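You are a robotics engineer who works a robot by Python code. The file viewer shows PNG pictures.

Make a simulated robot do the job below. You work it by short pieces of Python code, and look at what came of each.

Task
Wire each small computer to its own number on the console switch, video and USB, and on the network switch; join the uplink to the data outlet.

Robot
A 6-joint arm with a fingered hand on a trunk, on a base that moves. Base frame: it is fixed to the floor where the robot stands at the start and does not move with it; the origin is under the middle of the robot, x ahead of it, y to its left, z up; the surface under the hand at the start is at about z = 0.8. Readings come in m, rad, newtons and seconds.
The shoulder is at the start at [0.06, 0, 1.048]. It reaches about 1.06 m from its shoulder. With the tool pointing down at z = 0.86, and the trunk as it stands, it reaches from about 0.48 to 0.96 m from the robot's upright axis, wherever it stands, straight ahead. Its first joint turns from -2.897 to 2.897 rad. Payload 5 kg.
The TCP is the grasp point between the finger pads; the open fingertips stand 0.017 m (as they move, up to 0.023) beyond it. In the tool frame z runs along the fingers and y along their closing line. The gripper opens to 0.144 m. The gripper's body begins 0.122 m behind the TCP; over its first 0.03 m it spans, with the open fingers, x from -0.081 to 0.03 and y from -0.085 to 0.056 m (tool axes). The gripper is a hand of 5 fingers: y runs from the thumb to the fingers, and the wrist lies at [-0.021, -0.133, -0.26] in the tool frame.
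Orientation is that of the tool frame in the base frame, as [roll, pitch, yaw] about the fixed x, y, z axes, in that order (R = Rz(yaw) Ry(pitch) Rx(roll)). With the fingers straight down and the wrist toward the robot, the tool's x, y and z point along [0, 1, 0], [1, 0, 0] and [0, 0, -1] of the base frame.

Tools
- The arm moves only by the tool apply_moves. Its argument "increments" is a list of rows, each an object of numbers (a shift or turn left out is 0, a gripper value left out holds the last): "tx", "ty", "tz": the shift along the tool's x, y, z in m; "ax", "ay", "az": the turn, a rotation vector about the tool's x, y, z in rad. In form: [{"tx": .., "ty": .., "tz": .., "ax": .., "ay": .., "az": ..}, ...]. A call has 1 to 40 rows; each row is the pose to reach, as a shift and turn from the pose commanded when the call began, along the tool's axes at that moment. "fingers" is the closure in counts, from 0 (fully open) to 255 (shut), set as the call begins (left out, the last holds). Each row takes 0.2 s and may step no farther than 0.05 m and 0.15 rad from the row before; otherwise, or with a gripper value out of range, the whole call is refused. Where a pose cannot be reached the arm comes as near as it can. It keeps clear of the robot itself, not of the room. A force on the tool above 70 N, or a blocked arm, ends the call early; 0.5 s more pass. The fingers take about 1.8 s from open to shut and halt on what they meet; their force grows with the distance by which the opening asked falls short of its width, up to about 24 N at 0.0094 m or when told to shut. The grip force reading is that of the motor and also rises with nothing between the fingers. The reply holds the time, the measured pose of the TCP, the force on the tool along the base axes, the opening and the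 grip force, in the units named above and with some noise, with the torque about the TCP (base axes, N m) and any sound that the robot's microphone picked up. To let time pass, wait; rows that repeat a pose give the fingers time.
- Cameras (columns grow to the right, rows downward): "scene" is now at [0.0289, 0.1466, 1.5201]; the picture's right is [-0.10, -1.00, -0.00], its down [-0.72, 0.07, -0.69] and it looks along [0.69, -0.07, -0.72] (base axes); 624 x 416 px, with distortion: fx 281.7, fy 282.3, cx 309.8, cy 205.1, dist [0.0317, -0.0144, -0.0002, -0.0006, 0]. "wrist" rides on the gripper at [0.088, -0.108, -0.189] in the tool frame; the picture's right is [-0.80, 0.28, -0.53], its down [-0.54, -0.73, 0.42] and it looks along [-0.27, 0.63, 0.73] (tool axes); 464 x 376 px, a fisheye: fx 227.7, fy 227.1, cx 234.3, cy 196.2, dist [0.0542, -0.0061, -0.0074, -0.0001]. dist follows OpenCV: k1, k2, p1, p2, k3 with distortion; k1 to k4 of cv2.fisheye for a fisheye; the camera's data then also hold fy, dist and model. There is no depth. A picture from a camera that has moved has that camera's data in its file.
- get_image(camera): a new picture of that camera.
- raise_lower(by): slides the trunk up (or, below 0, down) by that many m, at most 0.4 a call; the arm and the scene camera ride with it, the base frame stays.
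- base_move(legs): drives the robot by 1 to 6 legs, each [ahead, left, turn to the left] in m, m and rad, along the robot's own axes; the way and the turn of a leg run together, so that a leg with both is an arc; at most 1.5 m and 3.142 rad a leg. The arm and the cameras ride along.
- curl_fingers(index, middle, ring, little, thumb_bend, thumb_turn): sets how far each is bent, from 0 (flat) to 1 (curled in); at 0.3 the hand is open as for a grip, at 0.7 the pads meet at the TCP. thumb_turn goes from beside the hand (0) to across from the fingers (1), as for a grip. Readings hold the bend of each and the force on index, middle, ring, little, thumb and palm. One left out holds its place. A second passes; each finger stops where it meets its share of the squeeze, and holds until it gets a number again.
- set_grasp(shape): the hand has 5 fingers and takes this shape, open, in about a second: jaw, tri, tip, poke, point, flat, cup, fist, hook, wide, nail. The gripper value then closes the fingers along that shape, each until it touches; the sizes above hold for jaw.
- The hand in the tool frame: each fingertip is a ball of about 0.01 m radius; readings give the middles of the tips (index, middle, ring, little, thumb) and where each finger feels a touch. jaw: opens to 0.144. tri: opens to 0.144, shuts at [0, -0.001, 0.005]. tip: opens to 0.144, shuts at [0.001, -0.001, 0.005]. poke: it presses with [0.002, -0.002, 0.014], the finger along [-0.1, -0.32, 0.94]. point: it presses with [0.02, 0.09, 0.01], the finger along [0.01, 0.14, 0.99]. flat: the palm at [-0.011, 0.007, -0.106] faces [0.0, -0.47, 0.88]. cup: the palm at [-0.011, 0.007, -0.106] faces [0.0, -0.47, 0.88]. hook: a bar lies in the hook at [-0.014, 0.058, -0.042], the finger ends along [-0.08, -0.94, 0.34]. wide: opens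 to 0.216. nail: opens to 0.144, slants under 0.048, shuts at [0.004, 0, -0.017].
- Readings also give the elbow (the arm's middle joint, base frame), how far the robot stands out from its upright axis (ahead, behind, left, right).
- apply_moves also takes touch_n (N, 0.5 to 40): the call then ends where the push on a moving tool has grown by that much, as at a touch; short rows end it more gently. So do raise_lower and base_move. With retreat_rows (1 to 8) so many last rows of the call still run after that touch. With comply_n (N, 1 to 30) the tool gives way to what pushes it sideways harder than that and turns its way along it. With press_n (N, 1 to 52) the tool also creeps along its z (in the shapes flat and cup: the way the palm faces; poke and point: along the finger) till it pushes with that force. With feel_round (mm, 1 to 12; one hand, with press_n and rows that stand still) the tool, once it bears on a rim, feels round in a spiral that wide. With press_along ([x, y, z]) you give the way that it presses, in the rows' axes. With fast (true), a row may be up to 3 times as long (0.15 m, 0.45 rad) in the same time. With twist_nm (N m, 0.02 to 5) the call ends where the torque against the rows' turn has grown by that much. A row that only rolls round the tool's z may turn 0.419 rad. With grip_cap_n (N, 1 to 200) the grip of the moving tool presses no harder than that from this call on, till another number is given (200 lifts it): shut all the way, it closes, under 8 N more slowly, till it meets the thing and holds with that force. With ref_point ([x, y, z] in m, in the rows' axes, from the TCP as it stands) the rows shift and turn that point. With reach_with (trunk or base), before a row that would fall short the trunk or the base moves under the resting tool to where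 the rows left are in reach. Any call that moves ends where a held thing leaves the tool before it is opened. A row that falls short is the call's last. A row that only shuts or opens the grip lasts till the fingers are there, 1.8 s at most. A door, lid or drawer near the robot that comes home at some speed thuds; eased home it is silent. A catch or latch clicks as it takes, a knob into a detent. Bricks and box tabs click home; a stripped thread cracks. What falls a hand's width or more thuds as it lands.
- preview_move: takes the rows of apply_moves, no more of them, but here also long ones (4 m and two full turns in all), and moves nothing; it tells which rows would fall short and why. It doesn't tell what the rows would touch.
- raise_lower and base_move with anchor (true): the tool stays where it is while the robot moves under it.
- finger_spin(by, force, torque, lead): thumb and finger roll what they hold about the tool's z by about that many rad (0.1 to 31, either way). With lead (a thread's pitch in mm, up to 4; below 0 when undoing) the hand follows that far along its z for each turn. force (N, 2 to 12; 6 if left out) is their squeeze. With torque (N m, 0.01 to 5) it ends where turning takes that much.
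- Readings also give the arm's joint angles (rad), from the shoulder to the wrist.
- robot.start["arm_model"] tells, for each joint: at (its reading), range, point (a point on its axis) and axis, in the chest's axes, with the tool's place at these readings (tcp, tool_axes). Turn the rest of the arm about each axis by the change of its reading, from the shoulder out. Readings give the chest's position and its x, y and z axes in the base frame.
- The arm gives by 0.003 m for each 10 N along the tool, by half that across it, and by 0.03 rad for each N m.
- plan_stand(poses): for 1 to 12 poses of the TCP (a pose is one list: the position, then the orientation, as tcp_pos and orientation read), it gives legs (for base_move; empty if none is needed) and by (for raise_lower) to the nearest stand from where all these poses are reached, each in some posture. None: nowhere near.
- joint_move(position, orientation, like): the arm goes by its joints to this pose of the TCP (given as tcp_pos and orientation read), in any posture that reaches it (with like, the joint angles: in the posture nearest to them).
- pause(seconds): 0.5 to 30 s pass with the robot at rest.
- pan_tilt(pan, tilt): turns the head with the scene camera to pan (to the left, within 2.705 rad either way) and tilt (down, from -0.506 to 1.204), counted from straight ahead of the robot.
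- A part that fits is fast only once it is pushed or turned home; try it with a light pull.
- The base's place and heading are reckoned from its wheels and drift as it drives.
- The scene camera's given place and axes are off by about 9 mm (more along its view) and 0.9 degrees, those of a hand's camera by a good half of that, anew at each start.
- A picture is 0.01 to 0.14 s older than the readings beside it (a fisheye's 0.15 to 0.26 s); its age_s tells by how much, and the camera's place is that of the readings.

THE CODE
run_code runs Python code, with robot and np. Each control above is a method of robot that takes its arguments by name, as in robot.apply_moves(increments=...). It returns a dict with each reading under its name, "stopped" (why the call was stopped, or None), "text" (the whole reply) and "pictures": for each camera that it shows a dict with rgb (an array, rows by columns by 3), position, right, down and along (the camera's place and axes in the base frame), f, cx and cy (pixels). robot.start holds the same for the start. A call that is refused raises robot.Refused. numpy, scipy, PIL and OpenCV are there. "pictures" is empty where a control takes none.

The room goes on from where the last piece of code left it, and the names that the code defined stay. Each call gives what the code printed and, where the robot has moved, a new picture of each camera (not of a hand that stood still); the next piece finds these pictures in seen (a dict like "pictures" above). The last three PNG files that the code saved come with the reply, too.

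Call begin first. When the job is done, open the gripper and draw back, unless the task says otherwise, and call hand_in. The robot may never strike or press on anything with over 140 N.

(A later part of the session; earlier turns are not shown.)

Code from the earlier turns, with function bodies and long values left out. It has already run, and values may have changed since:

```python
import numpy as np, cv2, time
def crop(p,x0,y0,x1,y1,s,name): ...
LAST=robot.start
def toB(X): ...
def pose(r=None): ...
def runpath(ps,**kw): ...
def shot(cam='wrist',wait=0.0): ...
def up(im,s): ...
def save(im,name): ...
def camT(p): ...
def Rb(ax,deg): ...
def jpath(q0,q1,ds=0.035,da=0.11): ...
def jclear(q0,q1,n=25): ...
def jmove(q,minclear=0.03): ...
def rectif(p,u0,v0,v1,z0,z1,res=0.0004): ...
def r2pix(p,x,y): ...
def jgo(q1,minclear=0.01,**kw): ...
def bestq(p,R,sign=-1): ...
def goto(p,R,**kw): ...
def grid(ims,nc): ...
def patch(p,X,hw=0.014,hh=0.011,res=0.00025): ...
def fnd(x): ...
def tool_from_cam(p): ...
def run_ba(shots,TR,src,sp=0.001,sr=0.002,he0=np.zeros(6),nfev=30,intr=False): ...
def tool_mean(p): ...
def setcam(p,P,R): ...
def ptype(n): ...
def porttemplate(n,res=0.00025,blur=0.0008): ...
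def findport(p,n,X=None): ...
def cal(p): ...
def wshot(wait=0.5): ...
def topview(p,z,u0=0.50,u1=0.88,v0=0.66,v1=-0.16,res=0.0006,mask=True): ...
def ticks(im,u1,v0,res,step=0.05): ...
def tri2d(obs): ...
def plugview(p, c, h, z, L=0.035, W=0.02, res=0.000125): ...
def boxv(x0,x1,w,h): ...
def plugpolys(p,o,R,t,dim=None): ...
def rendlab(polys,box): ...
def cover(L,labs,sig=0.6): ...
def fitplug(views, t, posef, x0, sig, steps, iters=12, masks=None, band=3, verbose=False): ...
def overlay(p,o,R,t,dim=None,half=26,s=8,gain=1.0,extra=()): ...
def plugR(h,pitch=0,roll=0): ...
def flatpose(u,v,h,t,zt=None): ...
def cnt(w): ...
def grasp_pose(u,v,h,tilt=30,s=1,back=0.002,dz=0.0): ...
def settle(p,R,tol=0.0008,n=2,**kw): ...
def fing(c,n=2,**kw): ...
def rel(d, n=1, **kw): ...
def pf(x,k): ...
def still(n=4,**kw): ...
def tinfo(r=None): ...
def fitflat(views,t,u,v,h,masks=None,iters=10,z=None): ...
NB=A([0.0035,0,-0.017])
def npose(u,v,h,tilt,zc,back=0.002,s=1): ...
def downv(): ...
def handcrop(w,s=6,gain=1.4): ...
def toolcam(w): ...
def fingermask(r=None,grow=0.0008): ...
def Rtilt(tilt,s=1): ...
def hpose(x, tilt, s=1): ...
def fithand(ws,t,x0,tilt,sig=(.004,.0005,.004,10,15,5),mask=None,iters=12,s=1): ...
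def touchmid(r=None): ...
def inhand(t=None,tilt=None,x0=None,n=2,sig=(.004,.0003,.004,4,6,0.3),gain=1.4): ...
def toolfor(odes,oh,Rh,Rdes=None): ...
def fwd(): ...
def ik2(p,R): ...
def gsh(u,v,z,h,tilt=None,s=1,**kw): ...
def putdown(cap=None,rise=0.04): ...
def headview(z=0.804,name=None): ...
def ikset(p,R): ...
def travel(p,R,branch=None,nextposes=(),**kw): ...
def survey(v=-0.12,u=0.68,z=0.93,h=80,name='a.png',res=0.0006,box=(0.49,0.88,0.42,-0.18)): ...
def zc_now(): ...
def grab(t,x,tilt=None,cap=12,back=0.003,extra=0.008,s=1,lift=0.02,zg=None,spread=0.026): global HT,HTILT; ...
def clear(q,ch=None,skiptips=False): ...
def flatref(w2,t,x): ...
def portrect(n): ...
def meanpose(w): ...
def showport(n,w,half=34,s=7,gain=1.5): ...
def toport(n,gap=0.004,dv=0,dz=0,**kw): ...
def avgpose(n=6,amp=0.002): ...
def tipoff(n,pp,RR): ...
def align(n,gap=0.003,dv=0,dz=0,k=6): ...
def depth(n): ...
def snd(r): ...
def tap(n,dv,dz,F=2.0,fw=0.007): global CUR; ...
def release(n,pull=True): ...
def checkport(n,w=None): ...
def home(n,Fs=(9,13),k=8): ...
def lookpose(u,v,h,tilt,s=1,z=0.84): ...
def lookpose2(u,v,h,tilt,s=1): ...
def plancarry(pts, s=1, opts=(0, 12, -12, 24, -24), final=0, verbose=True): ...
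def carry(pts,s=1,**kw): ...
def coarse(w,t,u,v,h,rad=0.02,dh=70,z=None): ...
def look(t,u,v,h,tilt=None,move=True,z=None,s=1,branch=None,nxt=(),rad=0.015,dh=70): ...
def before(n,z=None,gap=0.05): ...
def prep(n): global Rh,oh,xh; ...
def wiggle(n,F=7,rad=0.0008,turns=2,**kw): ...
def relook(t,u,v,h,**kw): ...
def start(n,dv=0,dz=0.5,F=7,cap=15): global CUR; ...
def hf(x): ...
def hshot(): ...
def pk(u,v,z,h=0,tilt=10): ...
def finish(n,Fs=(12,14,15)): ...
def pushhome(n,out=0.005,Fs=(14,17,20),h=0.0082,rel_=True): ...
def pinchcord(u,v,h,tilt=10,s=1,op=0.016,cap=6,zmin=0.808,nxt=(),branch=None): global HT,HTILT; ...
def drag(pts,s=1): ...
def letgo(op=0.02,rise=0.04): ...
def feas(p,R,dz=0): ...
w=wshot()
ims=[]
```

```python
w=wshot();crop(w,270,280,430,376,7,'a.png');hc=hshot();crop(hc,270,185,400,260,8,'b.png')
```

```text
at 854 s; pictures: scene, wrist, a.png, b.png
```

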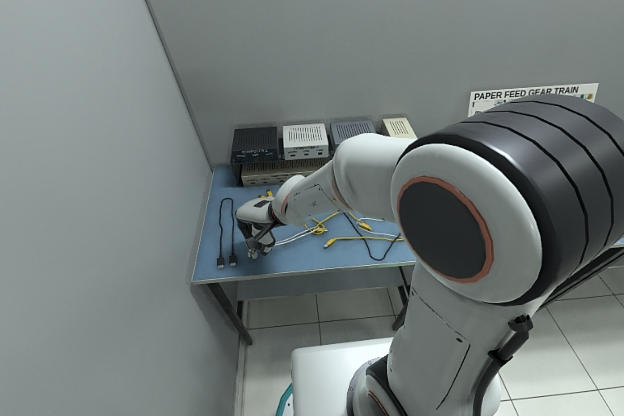

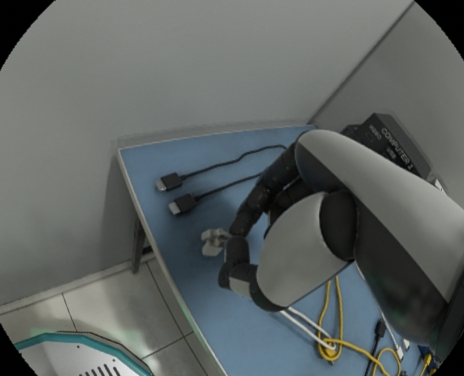

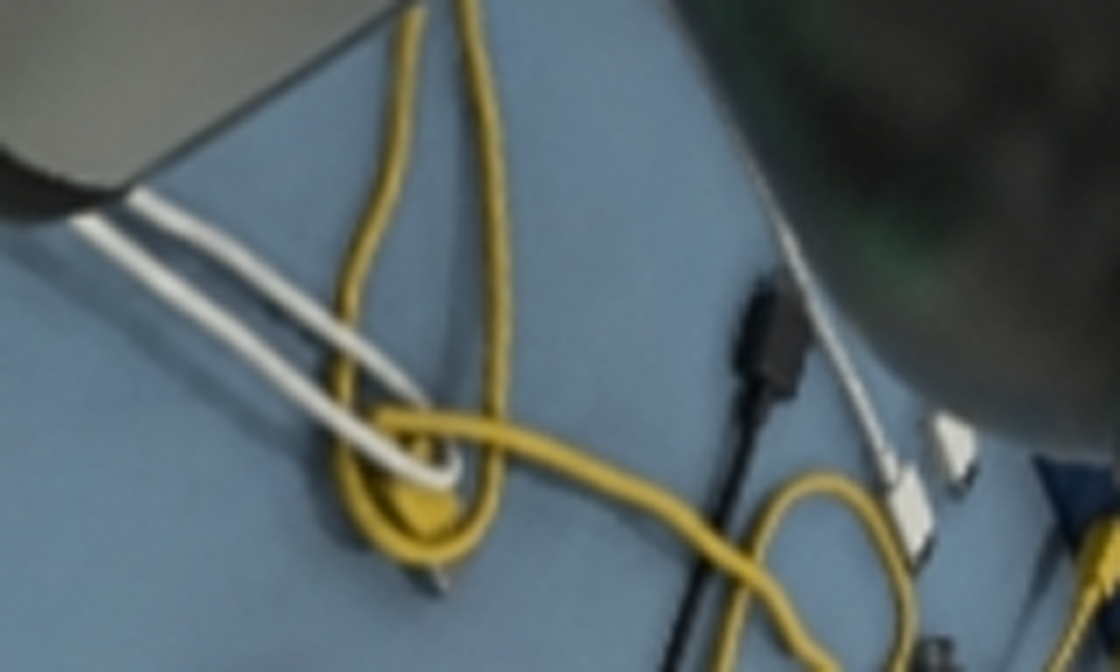

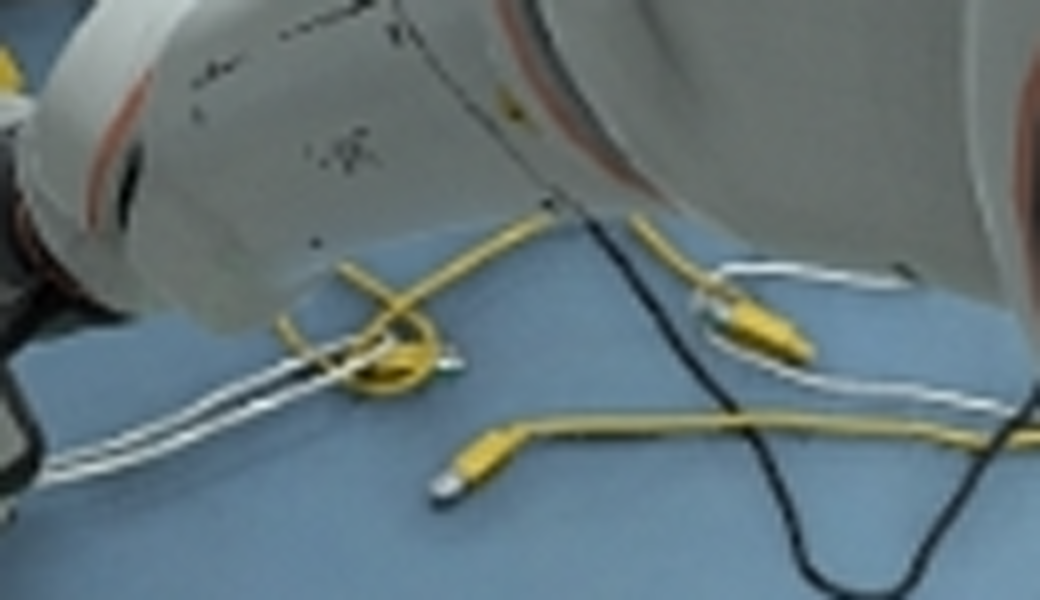

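```python
import inspect
print(tinfo())
h=hshot(); w=wshot()
crop(h,150,80,480,330,3,'a.png'); save(up(w['rgb'],2),'b.png')
```

```text
ff[0.0, 0.1, 0.0, 0.0, 0.0, 0.0] tipI[0.0052, 0.0072, -0.0149] tipT[0.0022, -0.0114, -0.0163] touchINone touchTNone
at 855 s; pictures: scene, wrist, a.png, b.png
```

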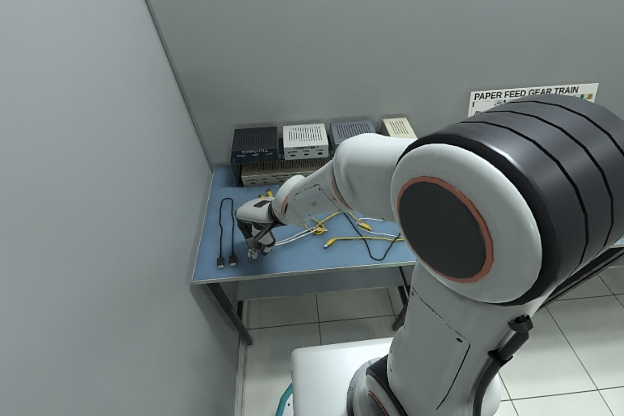

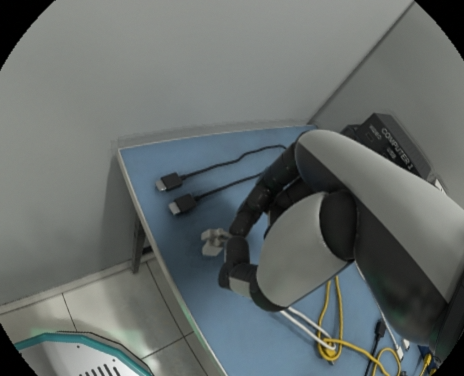

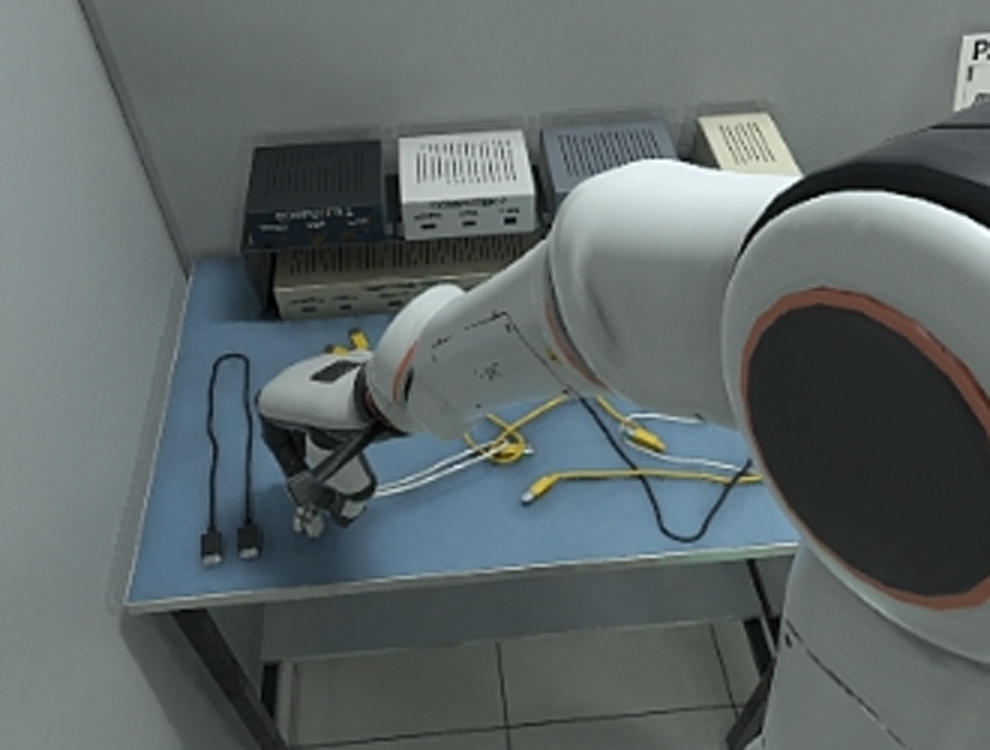

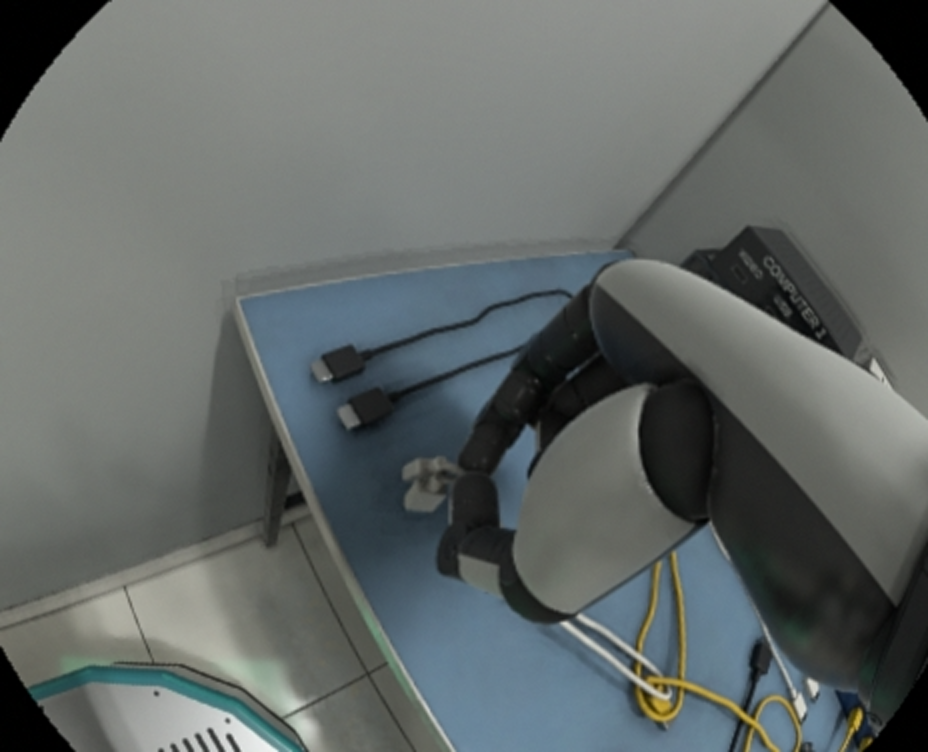

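```python
w=wshot()
im=ticks(topview(w,0.81,0.56,0.84,0.42,0.04,0.0004),0.84,0.42,0.0004);save(im,'a.png')
print(np.round(LAST['joint angles'],2))
```

```text
[-0.4   0.07  0.    2.38  1.2   0.34 -1.5 ]
at 855 s; pictures: scene, wrist, a.png
```

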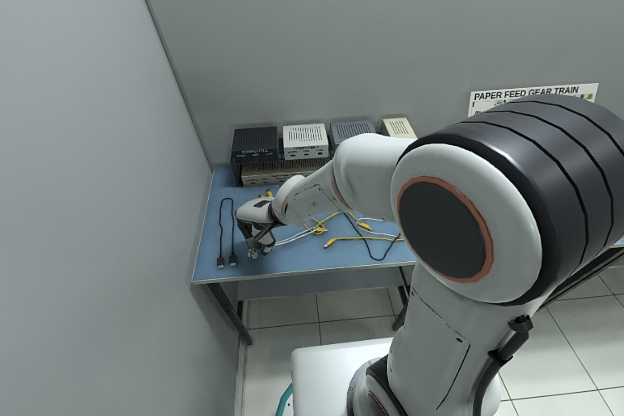

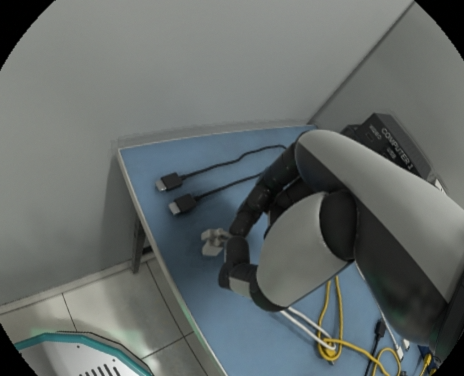

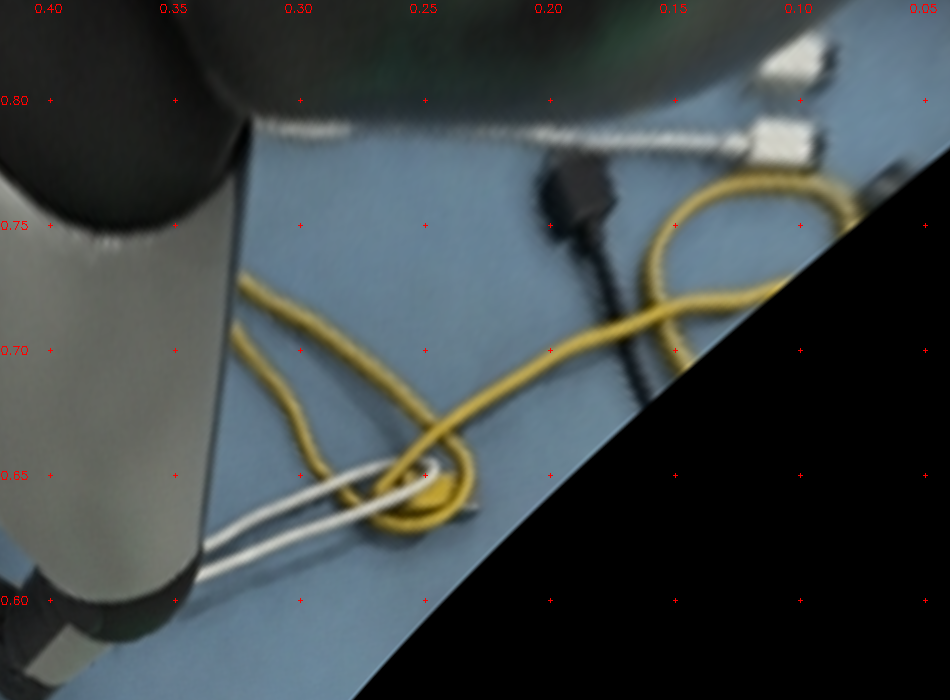

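```python
print(toB(pose()[0]+pose()[1]@NB))
ims=[]
for pt in [(0.585,0.41,0.96,130),(0.585,0.41,1.0,130)]:
    ok=drag([pt]);h=hshot();w=wshot()
    ims.append(np.hstack([up(h['rgb'][170:290,230:390],4),cv2.resize(w['rgb'],(592,480))]))
save(np.vstack(ims),'a.png')
```

```text
[0.5698 0.4403 0.8704]
B[0.5885 0.4086 0.9434] F[ 0.4 -0.1  0.4] w0.0000 ff7.3 st=None  0.0 []
B[0.5863 0.4103 0.984 ] F[ 0.5  0.  -0.1] w0.0000 ff7.1 st=None  0.1 []
at 860 s; pictures: scene, wrist, a.png
```

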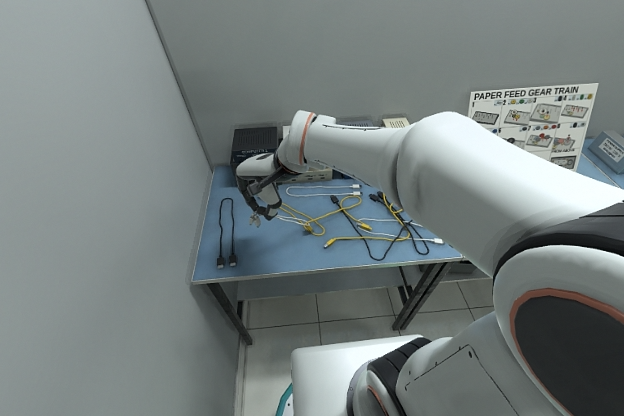

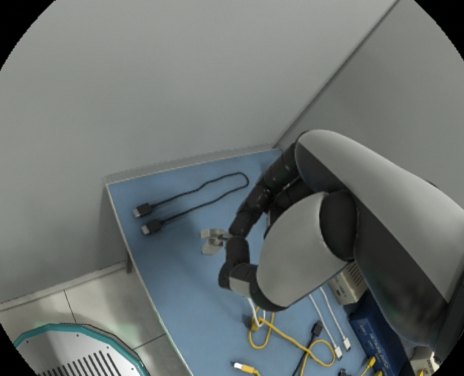

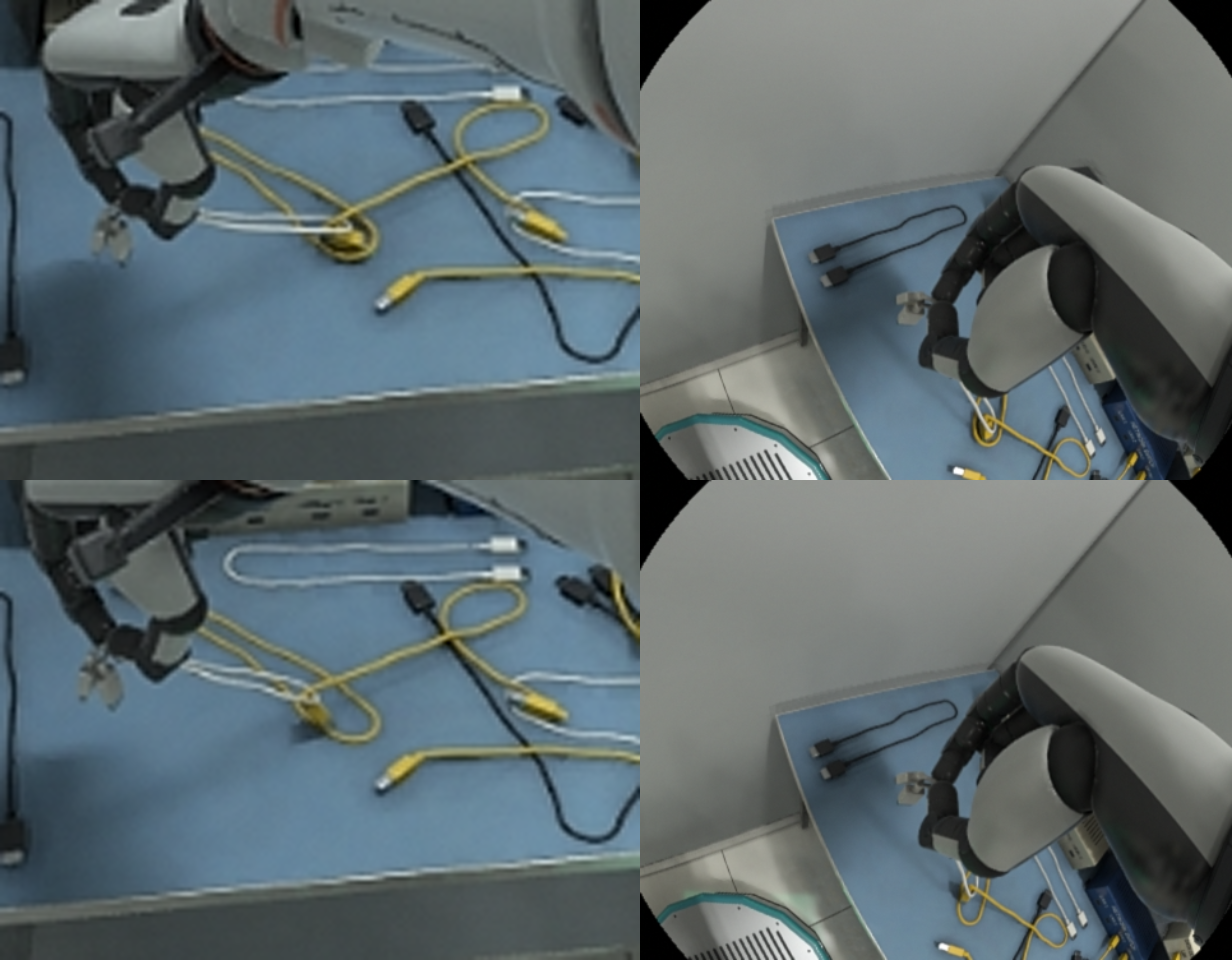

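```python
def both():
    h=hshot();w=wshot()
    return np.hstack([up(h['rgb'][170:290,230:390],4),cv2.resize(w['rgb'][190:376,170:400],(593,480),interpolation=cv2.INTER_CUBIC)])
ims=[]
for pt in [(0.585,0.41,1.03,130),(0.56,0.45,1.03,130)]:
    ok=drag([pt]);ims.append(both())
save(np.vstack(ims),'a.png')
```

```text
B[0.5852 0.4083 1.0138] F[ 0.2 -0.  -0.6] w0.0000 ff7.6 st=None  0.0 []
B[0.5589 0.448  1.0135] F[-0.4  0.1  0.4] w0.0000 ff7.1 st=None  0.1 []
at 863 s; pictures: scene, wrist, a.png
```

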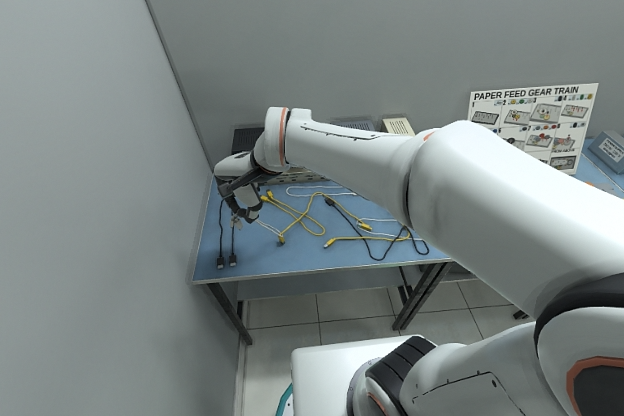

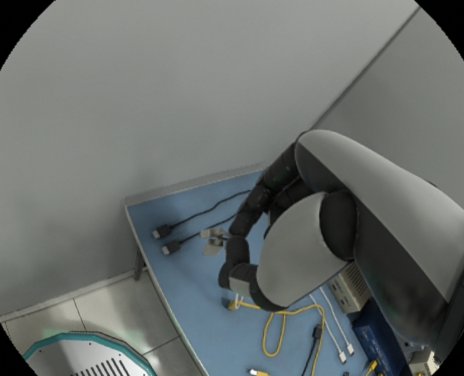

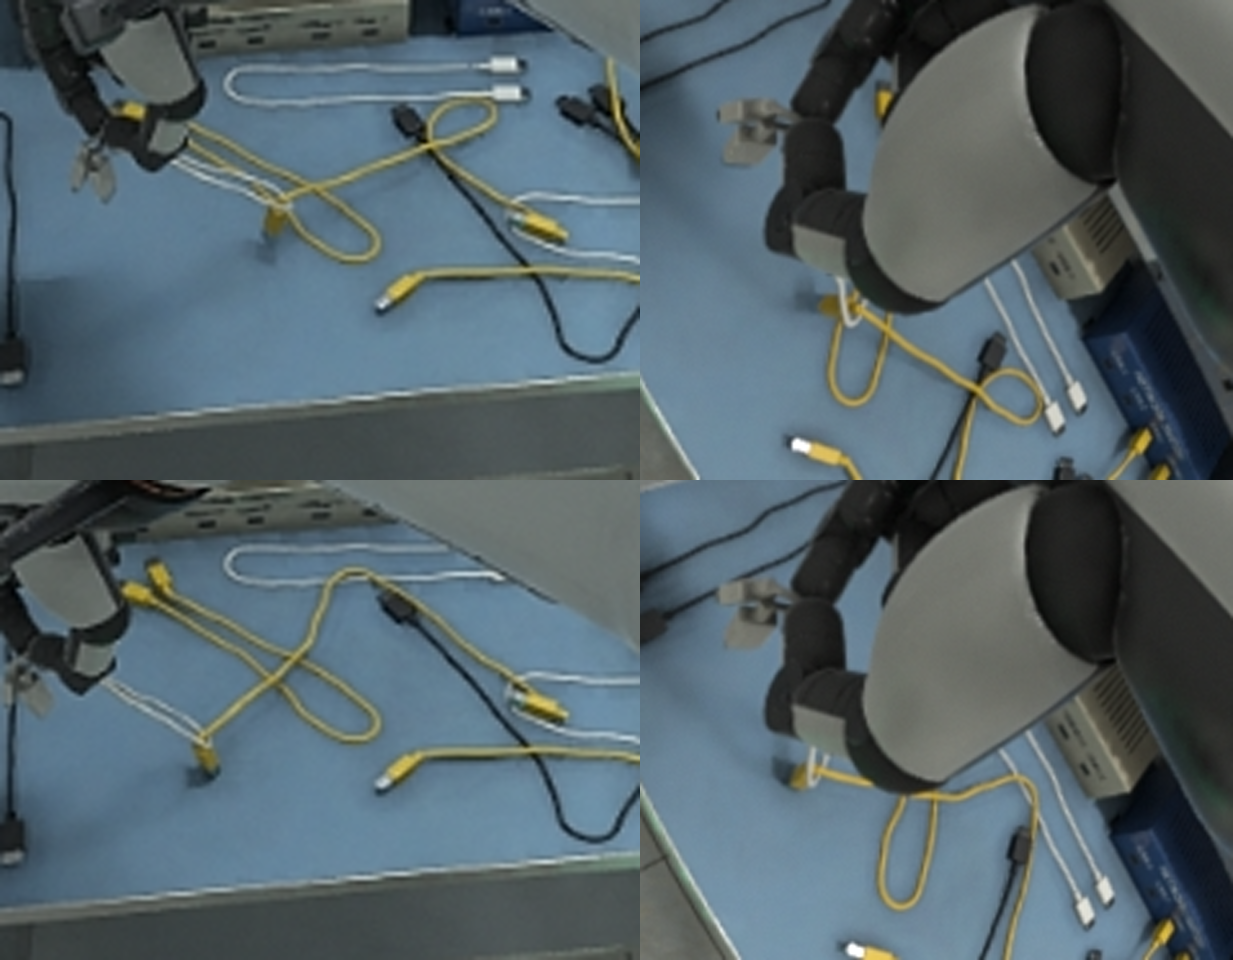

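```python
ims=[]
for pt in [(0.575,0.425,1.0,130),(0.57,0.435,0.94,130)]:
    ok=drag([pt]);ims.append(both())
save(np.vstack(ims),'a.png')
```

```text
B[0.5766 0.4245 0.9817] F[-0.4 -0.   0.4] w0.0000 ff7.5 st=None  0.1 []
B[0.5711 0.4355 0.9233] F[-0.6 -0.3  0.3] w0.0000 ff6.8 st=None  0.0 []
at 868 s; pictures: scene, wrist, a.png
```

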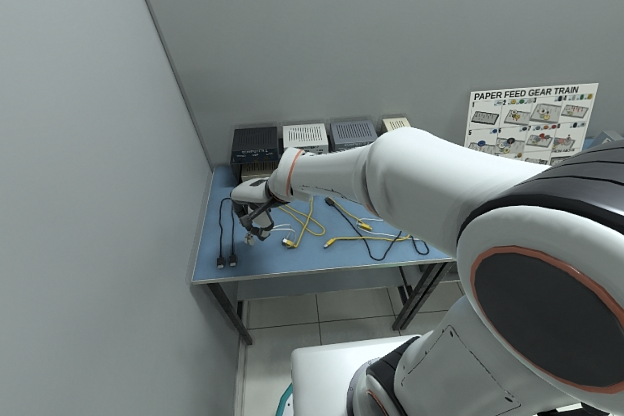

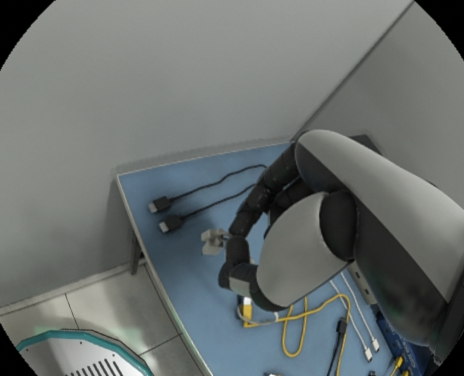

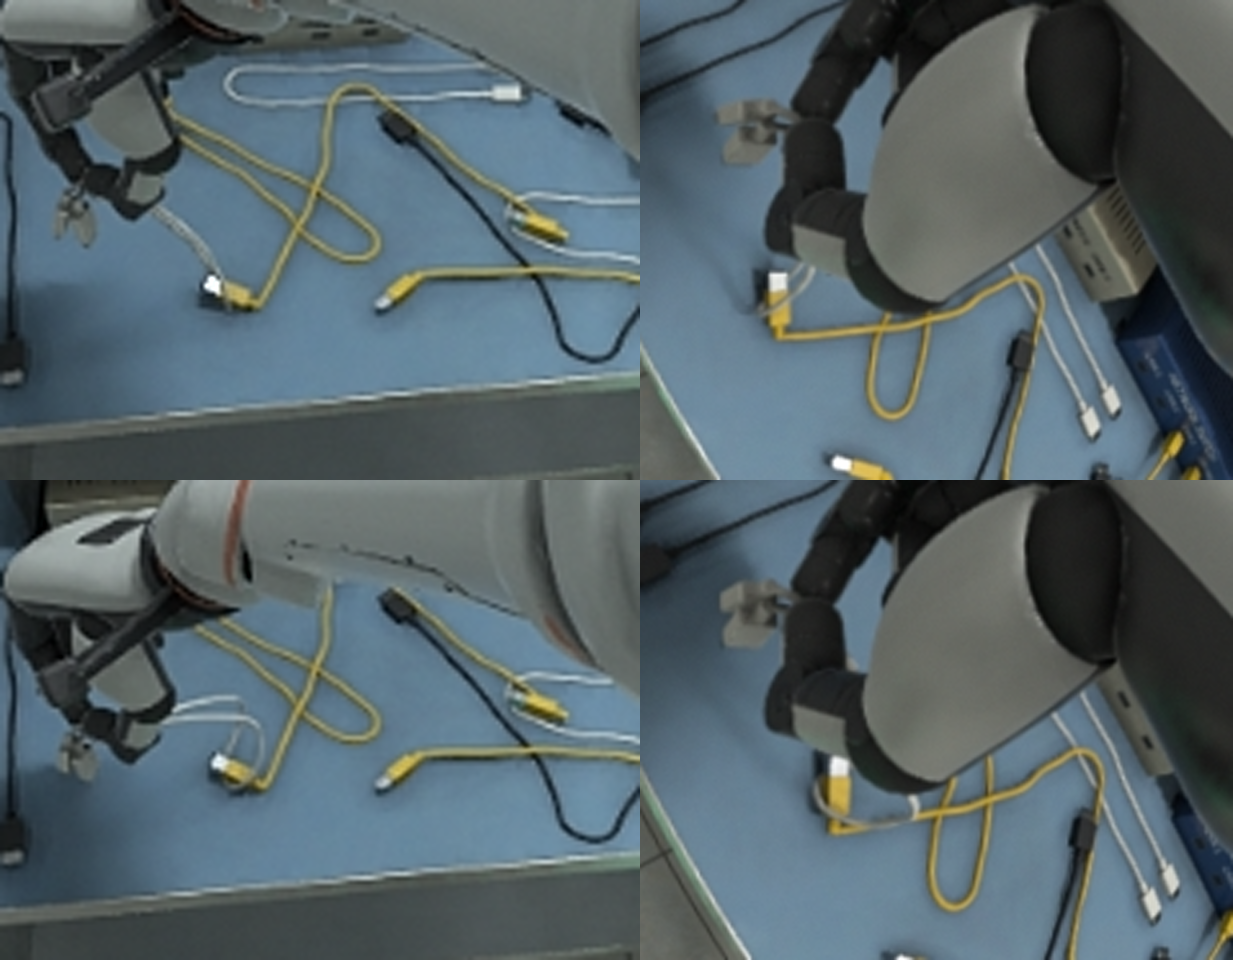

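```python
ims=[]
for pt in [(0.64,0.45,0.96,120),(0.69,0.46,0.98,110)]:
    ok=drag([pt]);ims.append(both())
save(np.vstack(ims),'a.png')
```

```text
B[0.6412 0.4494 0.9437] F[ 0.6 -0.   0.3] w0.0000 ff7.6 st=None  0.1 []
B[0.6898 0.4571 0.9622] F[ 0.4  0.8 -1.2] w0.0000 ff6.7 st=None  0.0 []
at 873 s; pictures: scene, wrist, a.png
```

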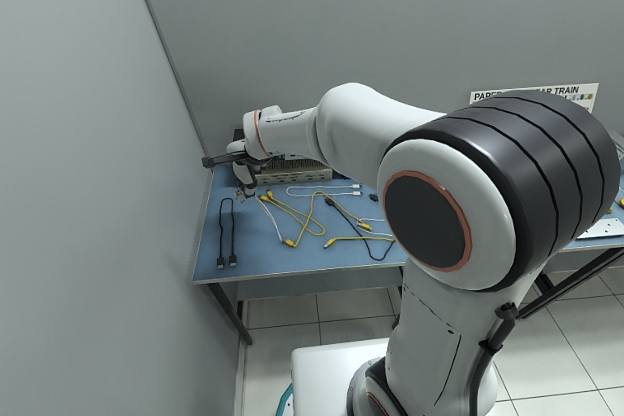

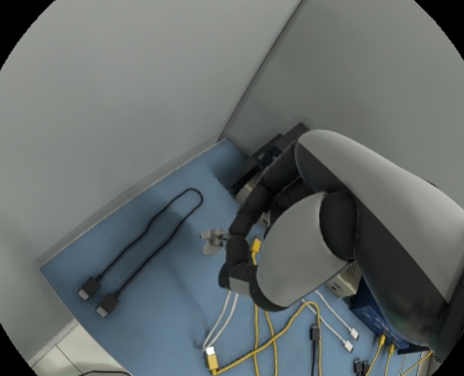

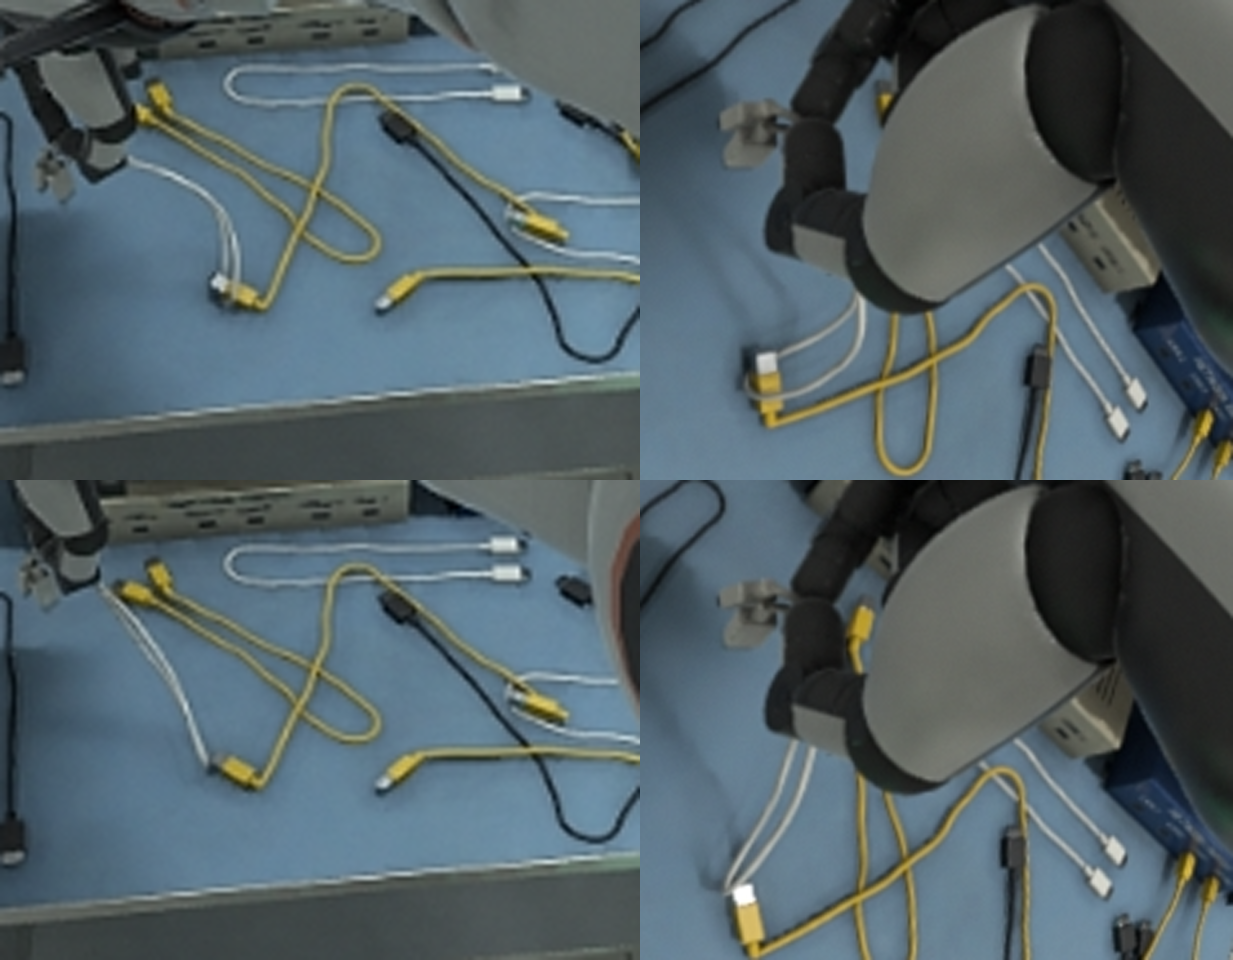

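```python
ims=[]
ok=drag([(0.73,0.47,1.0,115),(0.74,0.47,1.05,130)]);ims.append(both())
path=plancarry([(0.76,0.475,1.04,150),(0.72,0.47,0.99,165),(0.64,0.46,0.92,175),(0.57,0.445,0.85,178),(0.595,0.447,0.812,178)])
save(np.vstack(ims),'a.png')
```

```text
B[0.7302 0.4694 0.9825] F[ 0.2  0.4 -0.4] w0.0000 ff6.9 st=None  0.0 []
B[0.7419 0.4712 1.0325] F[-0.5  0.7 -0.3] w0.0000 ff7.5 st=None  0.0 []
no way at 4
at 876 s; pictures: scene, wrist, a.png
```

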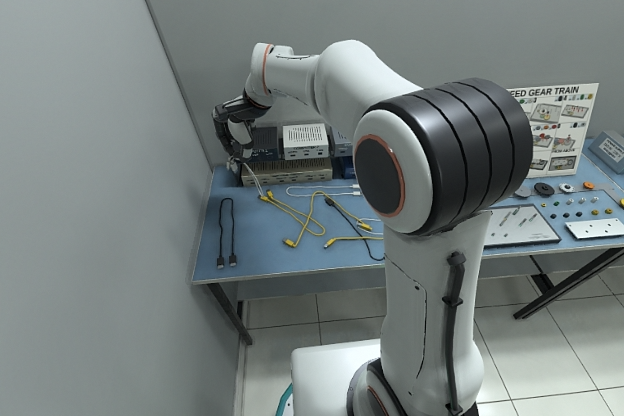

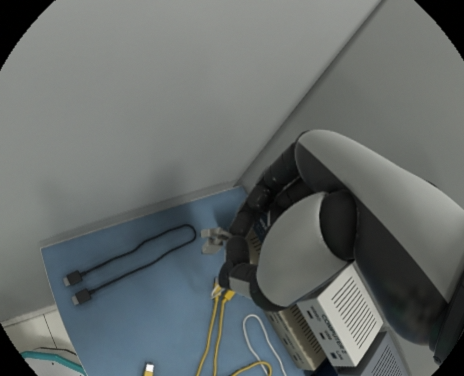

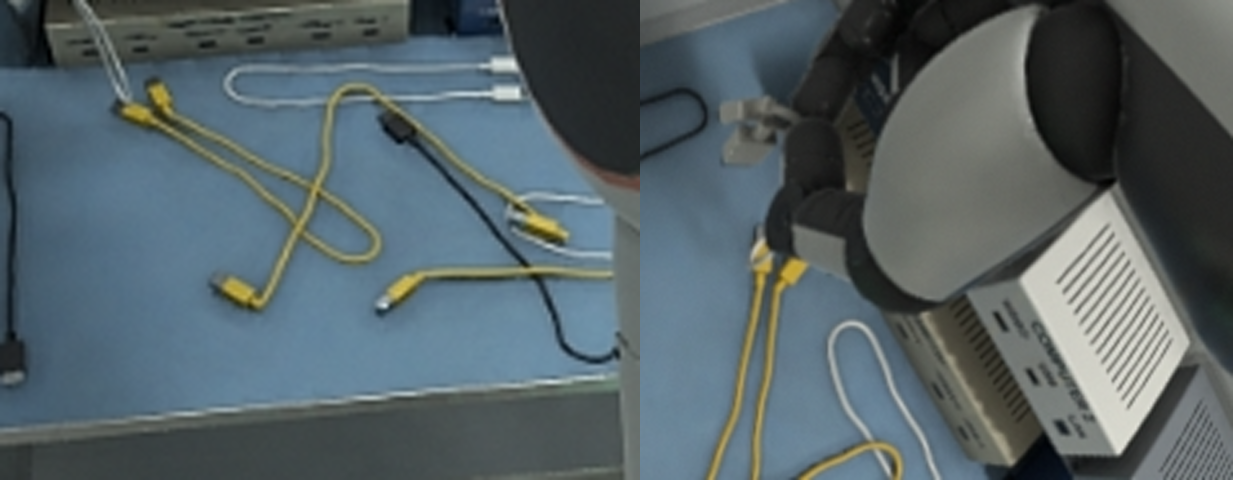

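```python
ims=[]
ok=carry([(0.73,0.475,1.05,150),(0.715,0.475,1.02,170)]);ims.append(both())
ok=carry([(0.68,0.47,0.98,175),(0.62,0.455,0.92,175)]);ims.append(both())
save(np.vstack(ims),'a.png')
```

```text
plan 0.19 [-0.27  0.45  0.    1.44  0.32  1.36 -1.71]
B[0.7299 0.4731 1.0342] F[ 0.9 -0.1 -0.5] w0.0000 ff7.2 st=None  0.1 []
!! , -1.222]
trunk travel left (down, up): [-0.457, 0.133]
robot x, y, heading: [0.1599, 0.1248, -0.253]
stands out: [0.723, 0.319, 0.365, 0.319]
chest position: [0.1618, 0.1278, 1.0478]
chest axes: [[0.9682, -0.25, -0.0012], [0.25, 0.9682, -0.001], [0.0014, 0.0007, 1.0]]
head pan, tilt: [-0.101, 0.85]
plan 0.16 [-0.28  0.34  0.    1.87  0.51  1.13 -1.94]
B[0.6812 0.4691 0.9629] F[ 1.2  0.  -0.4] w0.0000 ff8.1 st=None  0.0 []
!! , -1.047]
trunk travel left (down, up): [-0.457, 0.133]
robot x, y, heading: [0.1599, 0.1248, -0.253]
stands out: [0.675, 0.319, 0.365, 0.319]
chest position: [0.1619, 0.1278, 1.0478]
chest axes: [[0.9682, -0.25, -0.0012], [0.25, 0.9682, -0.001], [0.0015, 0.0007, 1.0]]
head pan, tilt: [-0.101, 0.85]
at 881 s; pictures: scene, wrist, a.png
```

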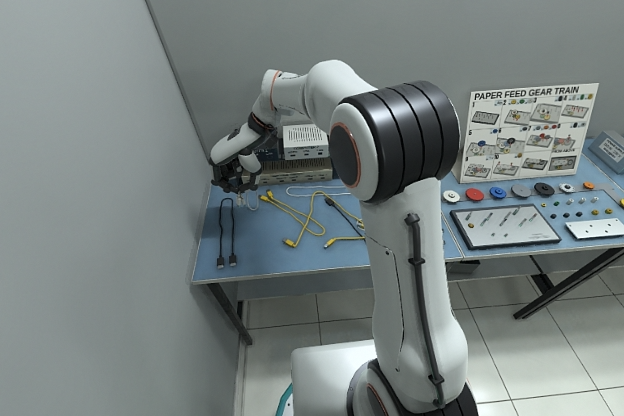

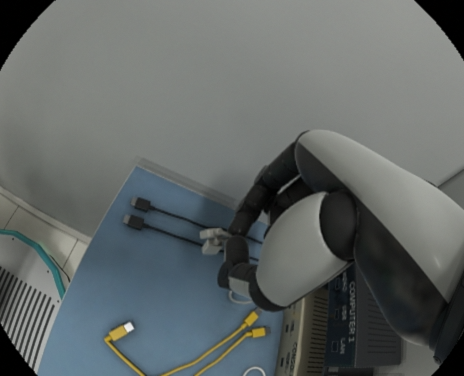

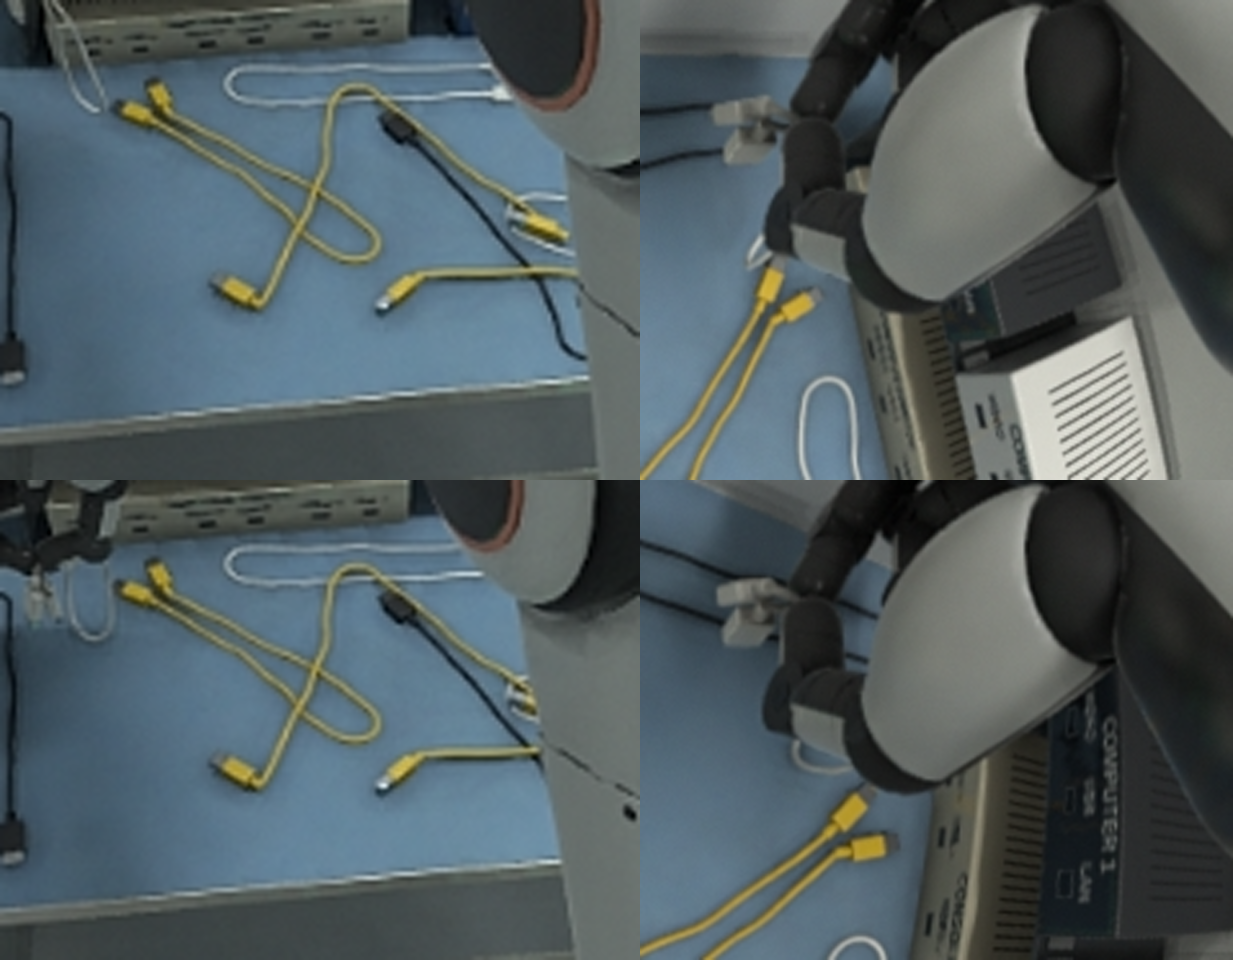

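```python
ims=[]
ok=drag([(0.61,0.455,0.92,175),(0.545,0.445,0.85,175)]);ims.append(both())
ok=drag([(0.575,0.447,0.814,175)]);ims.append(both())
save(np.vstack(ims),'a.png')
```

```text
B[0.6099 0.4569 0.9017] F[-0.3 -0.3 -0.9] w0.0000 ff7.3 st=None  0.1 []
B[0.5475 0.4441 0.833 ] F[ 0.2  0.4 -0.1] w0.0000 ff7.6 st=None  0.0 []
B[0.5765 0.4473 0.7956] F[0.3 0.4 0.1] w0.0000 ff6.9 st=None  0.0 []
at 888 s; pictures: scene, wrist, a.png
```

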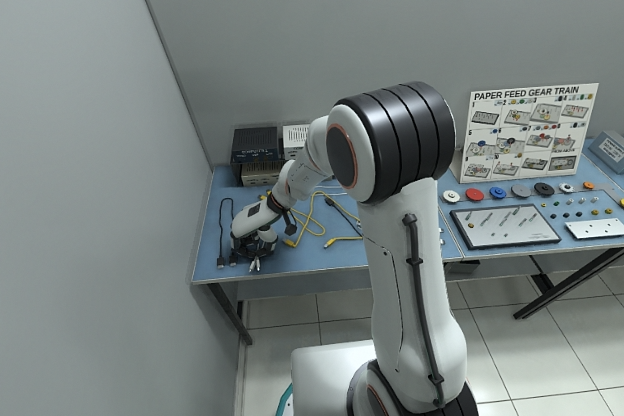

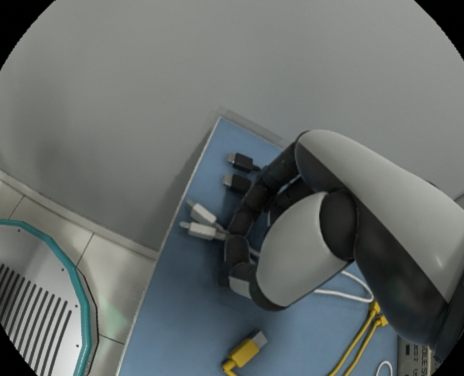

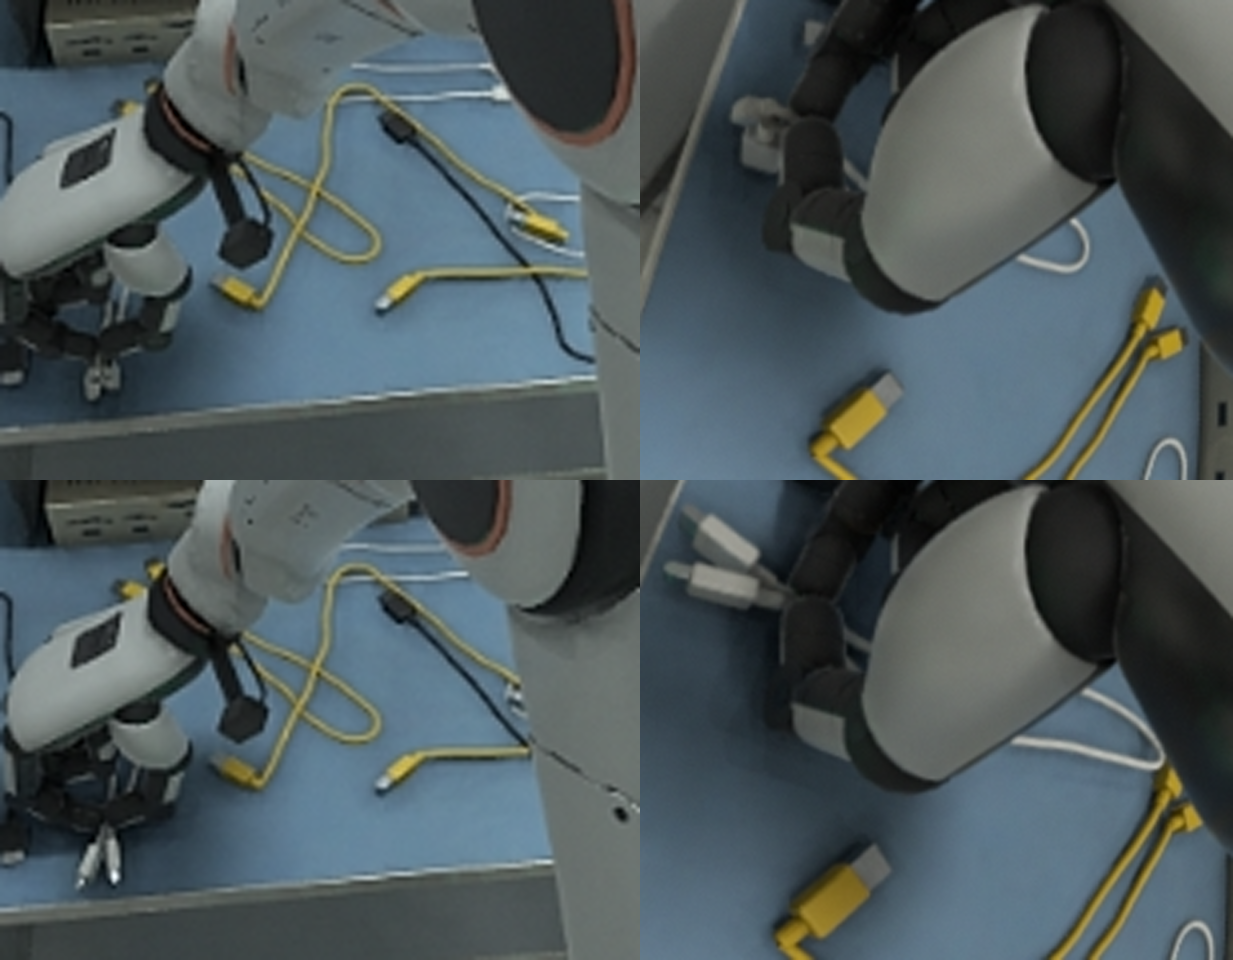

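```python
letgo(0.024,0.05)
print(LAST['joint angles'])
w=survey(v=0.20,u=0.60,z=0.92,box=(0.49,0.88,0.62,0.0),res=0.0006)
h=hshot();crop(h,190,150,460,290,4,'b.png')
```

```text
[-0.298, 0.325, 0.0, 2.049, 0.658, 0.984, -2.046]
Traceback (most recent call last):
  File "code114", line 3, in <module>
    w=survey(v=0.20,u=0.60,z=0.92,box=(0.49,0.88,0.62,0.0),res=0.0006)
  File "code42", line 40, in survey
    travel(*npose(u,v,h,15,z));w=wshot()
    ~~~~~~^^^^^^^^^^^^^^^^^^^^
  File "code42", line 34, in travel
    if not cands: raise RuntimeError('no way')
                  ^^^^^^^^^^^^^^^^^^^^^^^^^^^^
RuntimeError: no way
at 891 s; pictures: scene, wrist
```

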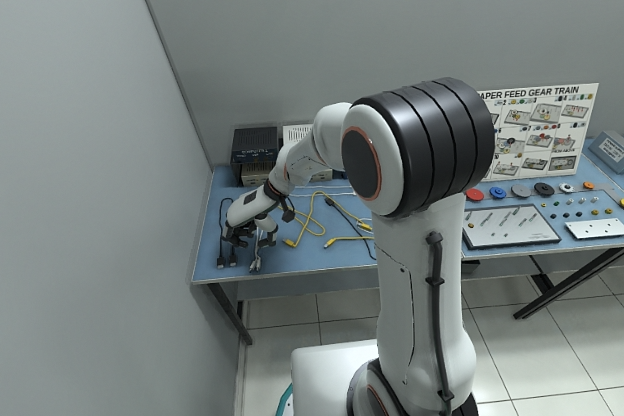

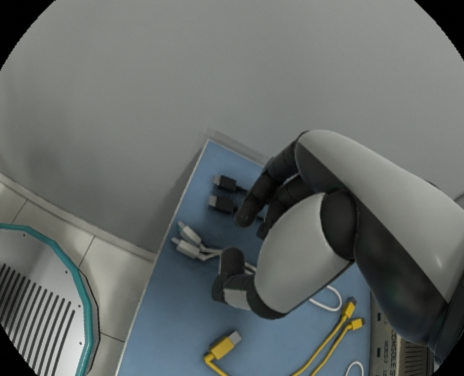

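```python
w=survey(v=0.24,u=0.62,z=0.88,box=(0.49,0.88,0.62,0.0),res=0.0006)
h=hshot();crop(h,190,150,460,290,4,'b.png');print(LAST['joint angles'])
```

```text
[-0.009, -0.094, 0.0, 2.559, 1.611, 0.098, -1.333]
at 895 s; pictures: scene, wrist, a.png, b.png
```

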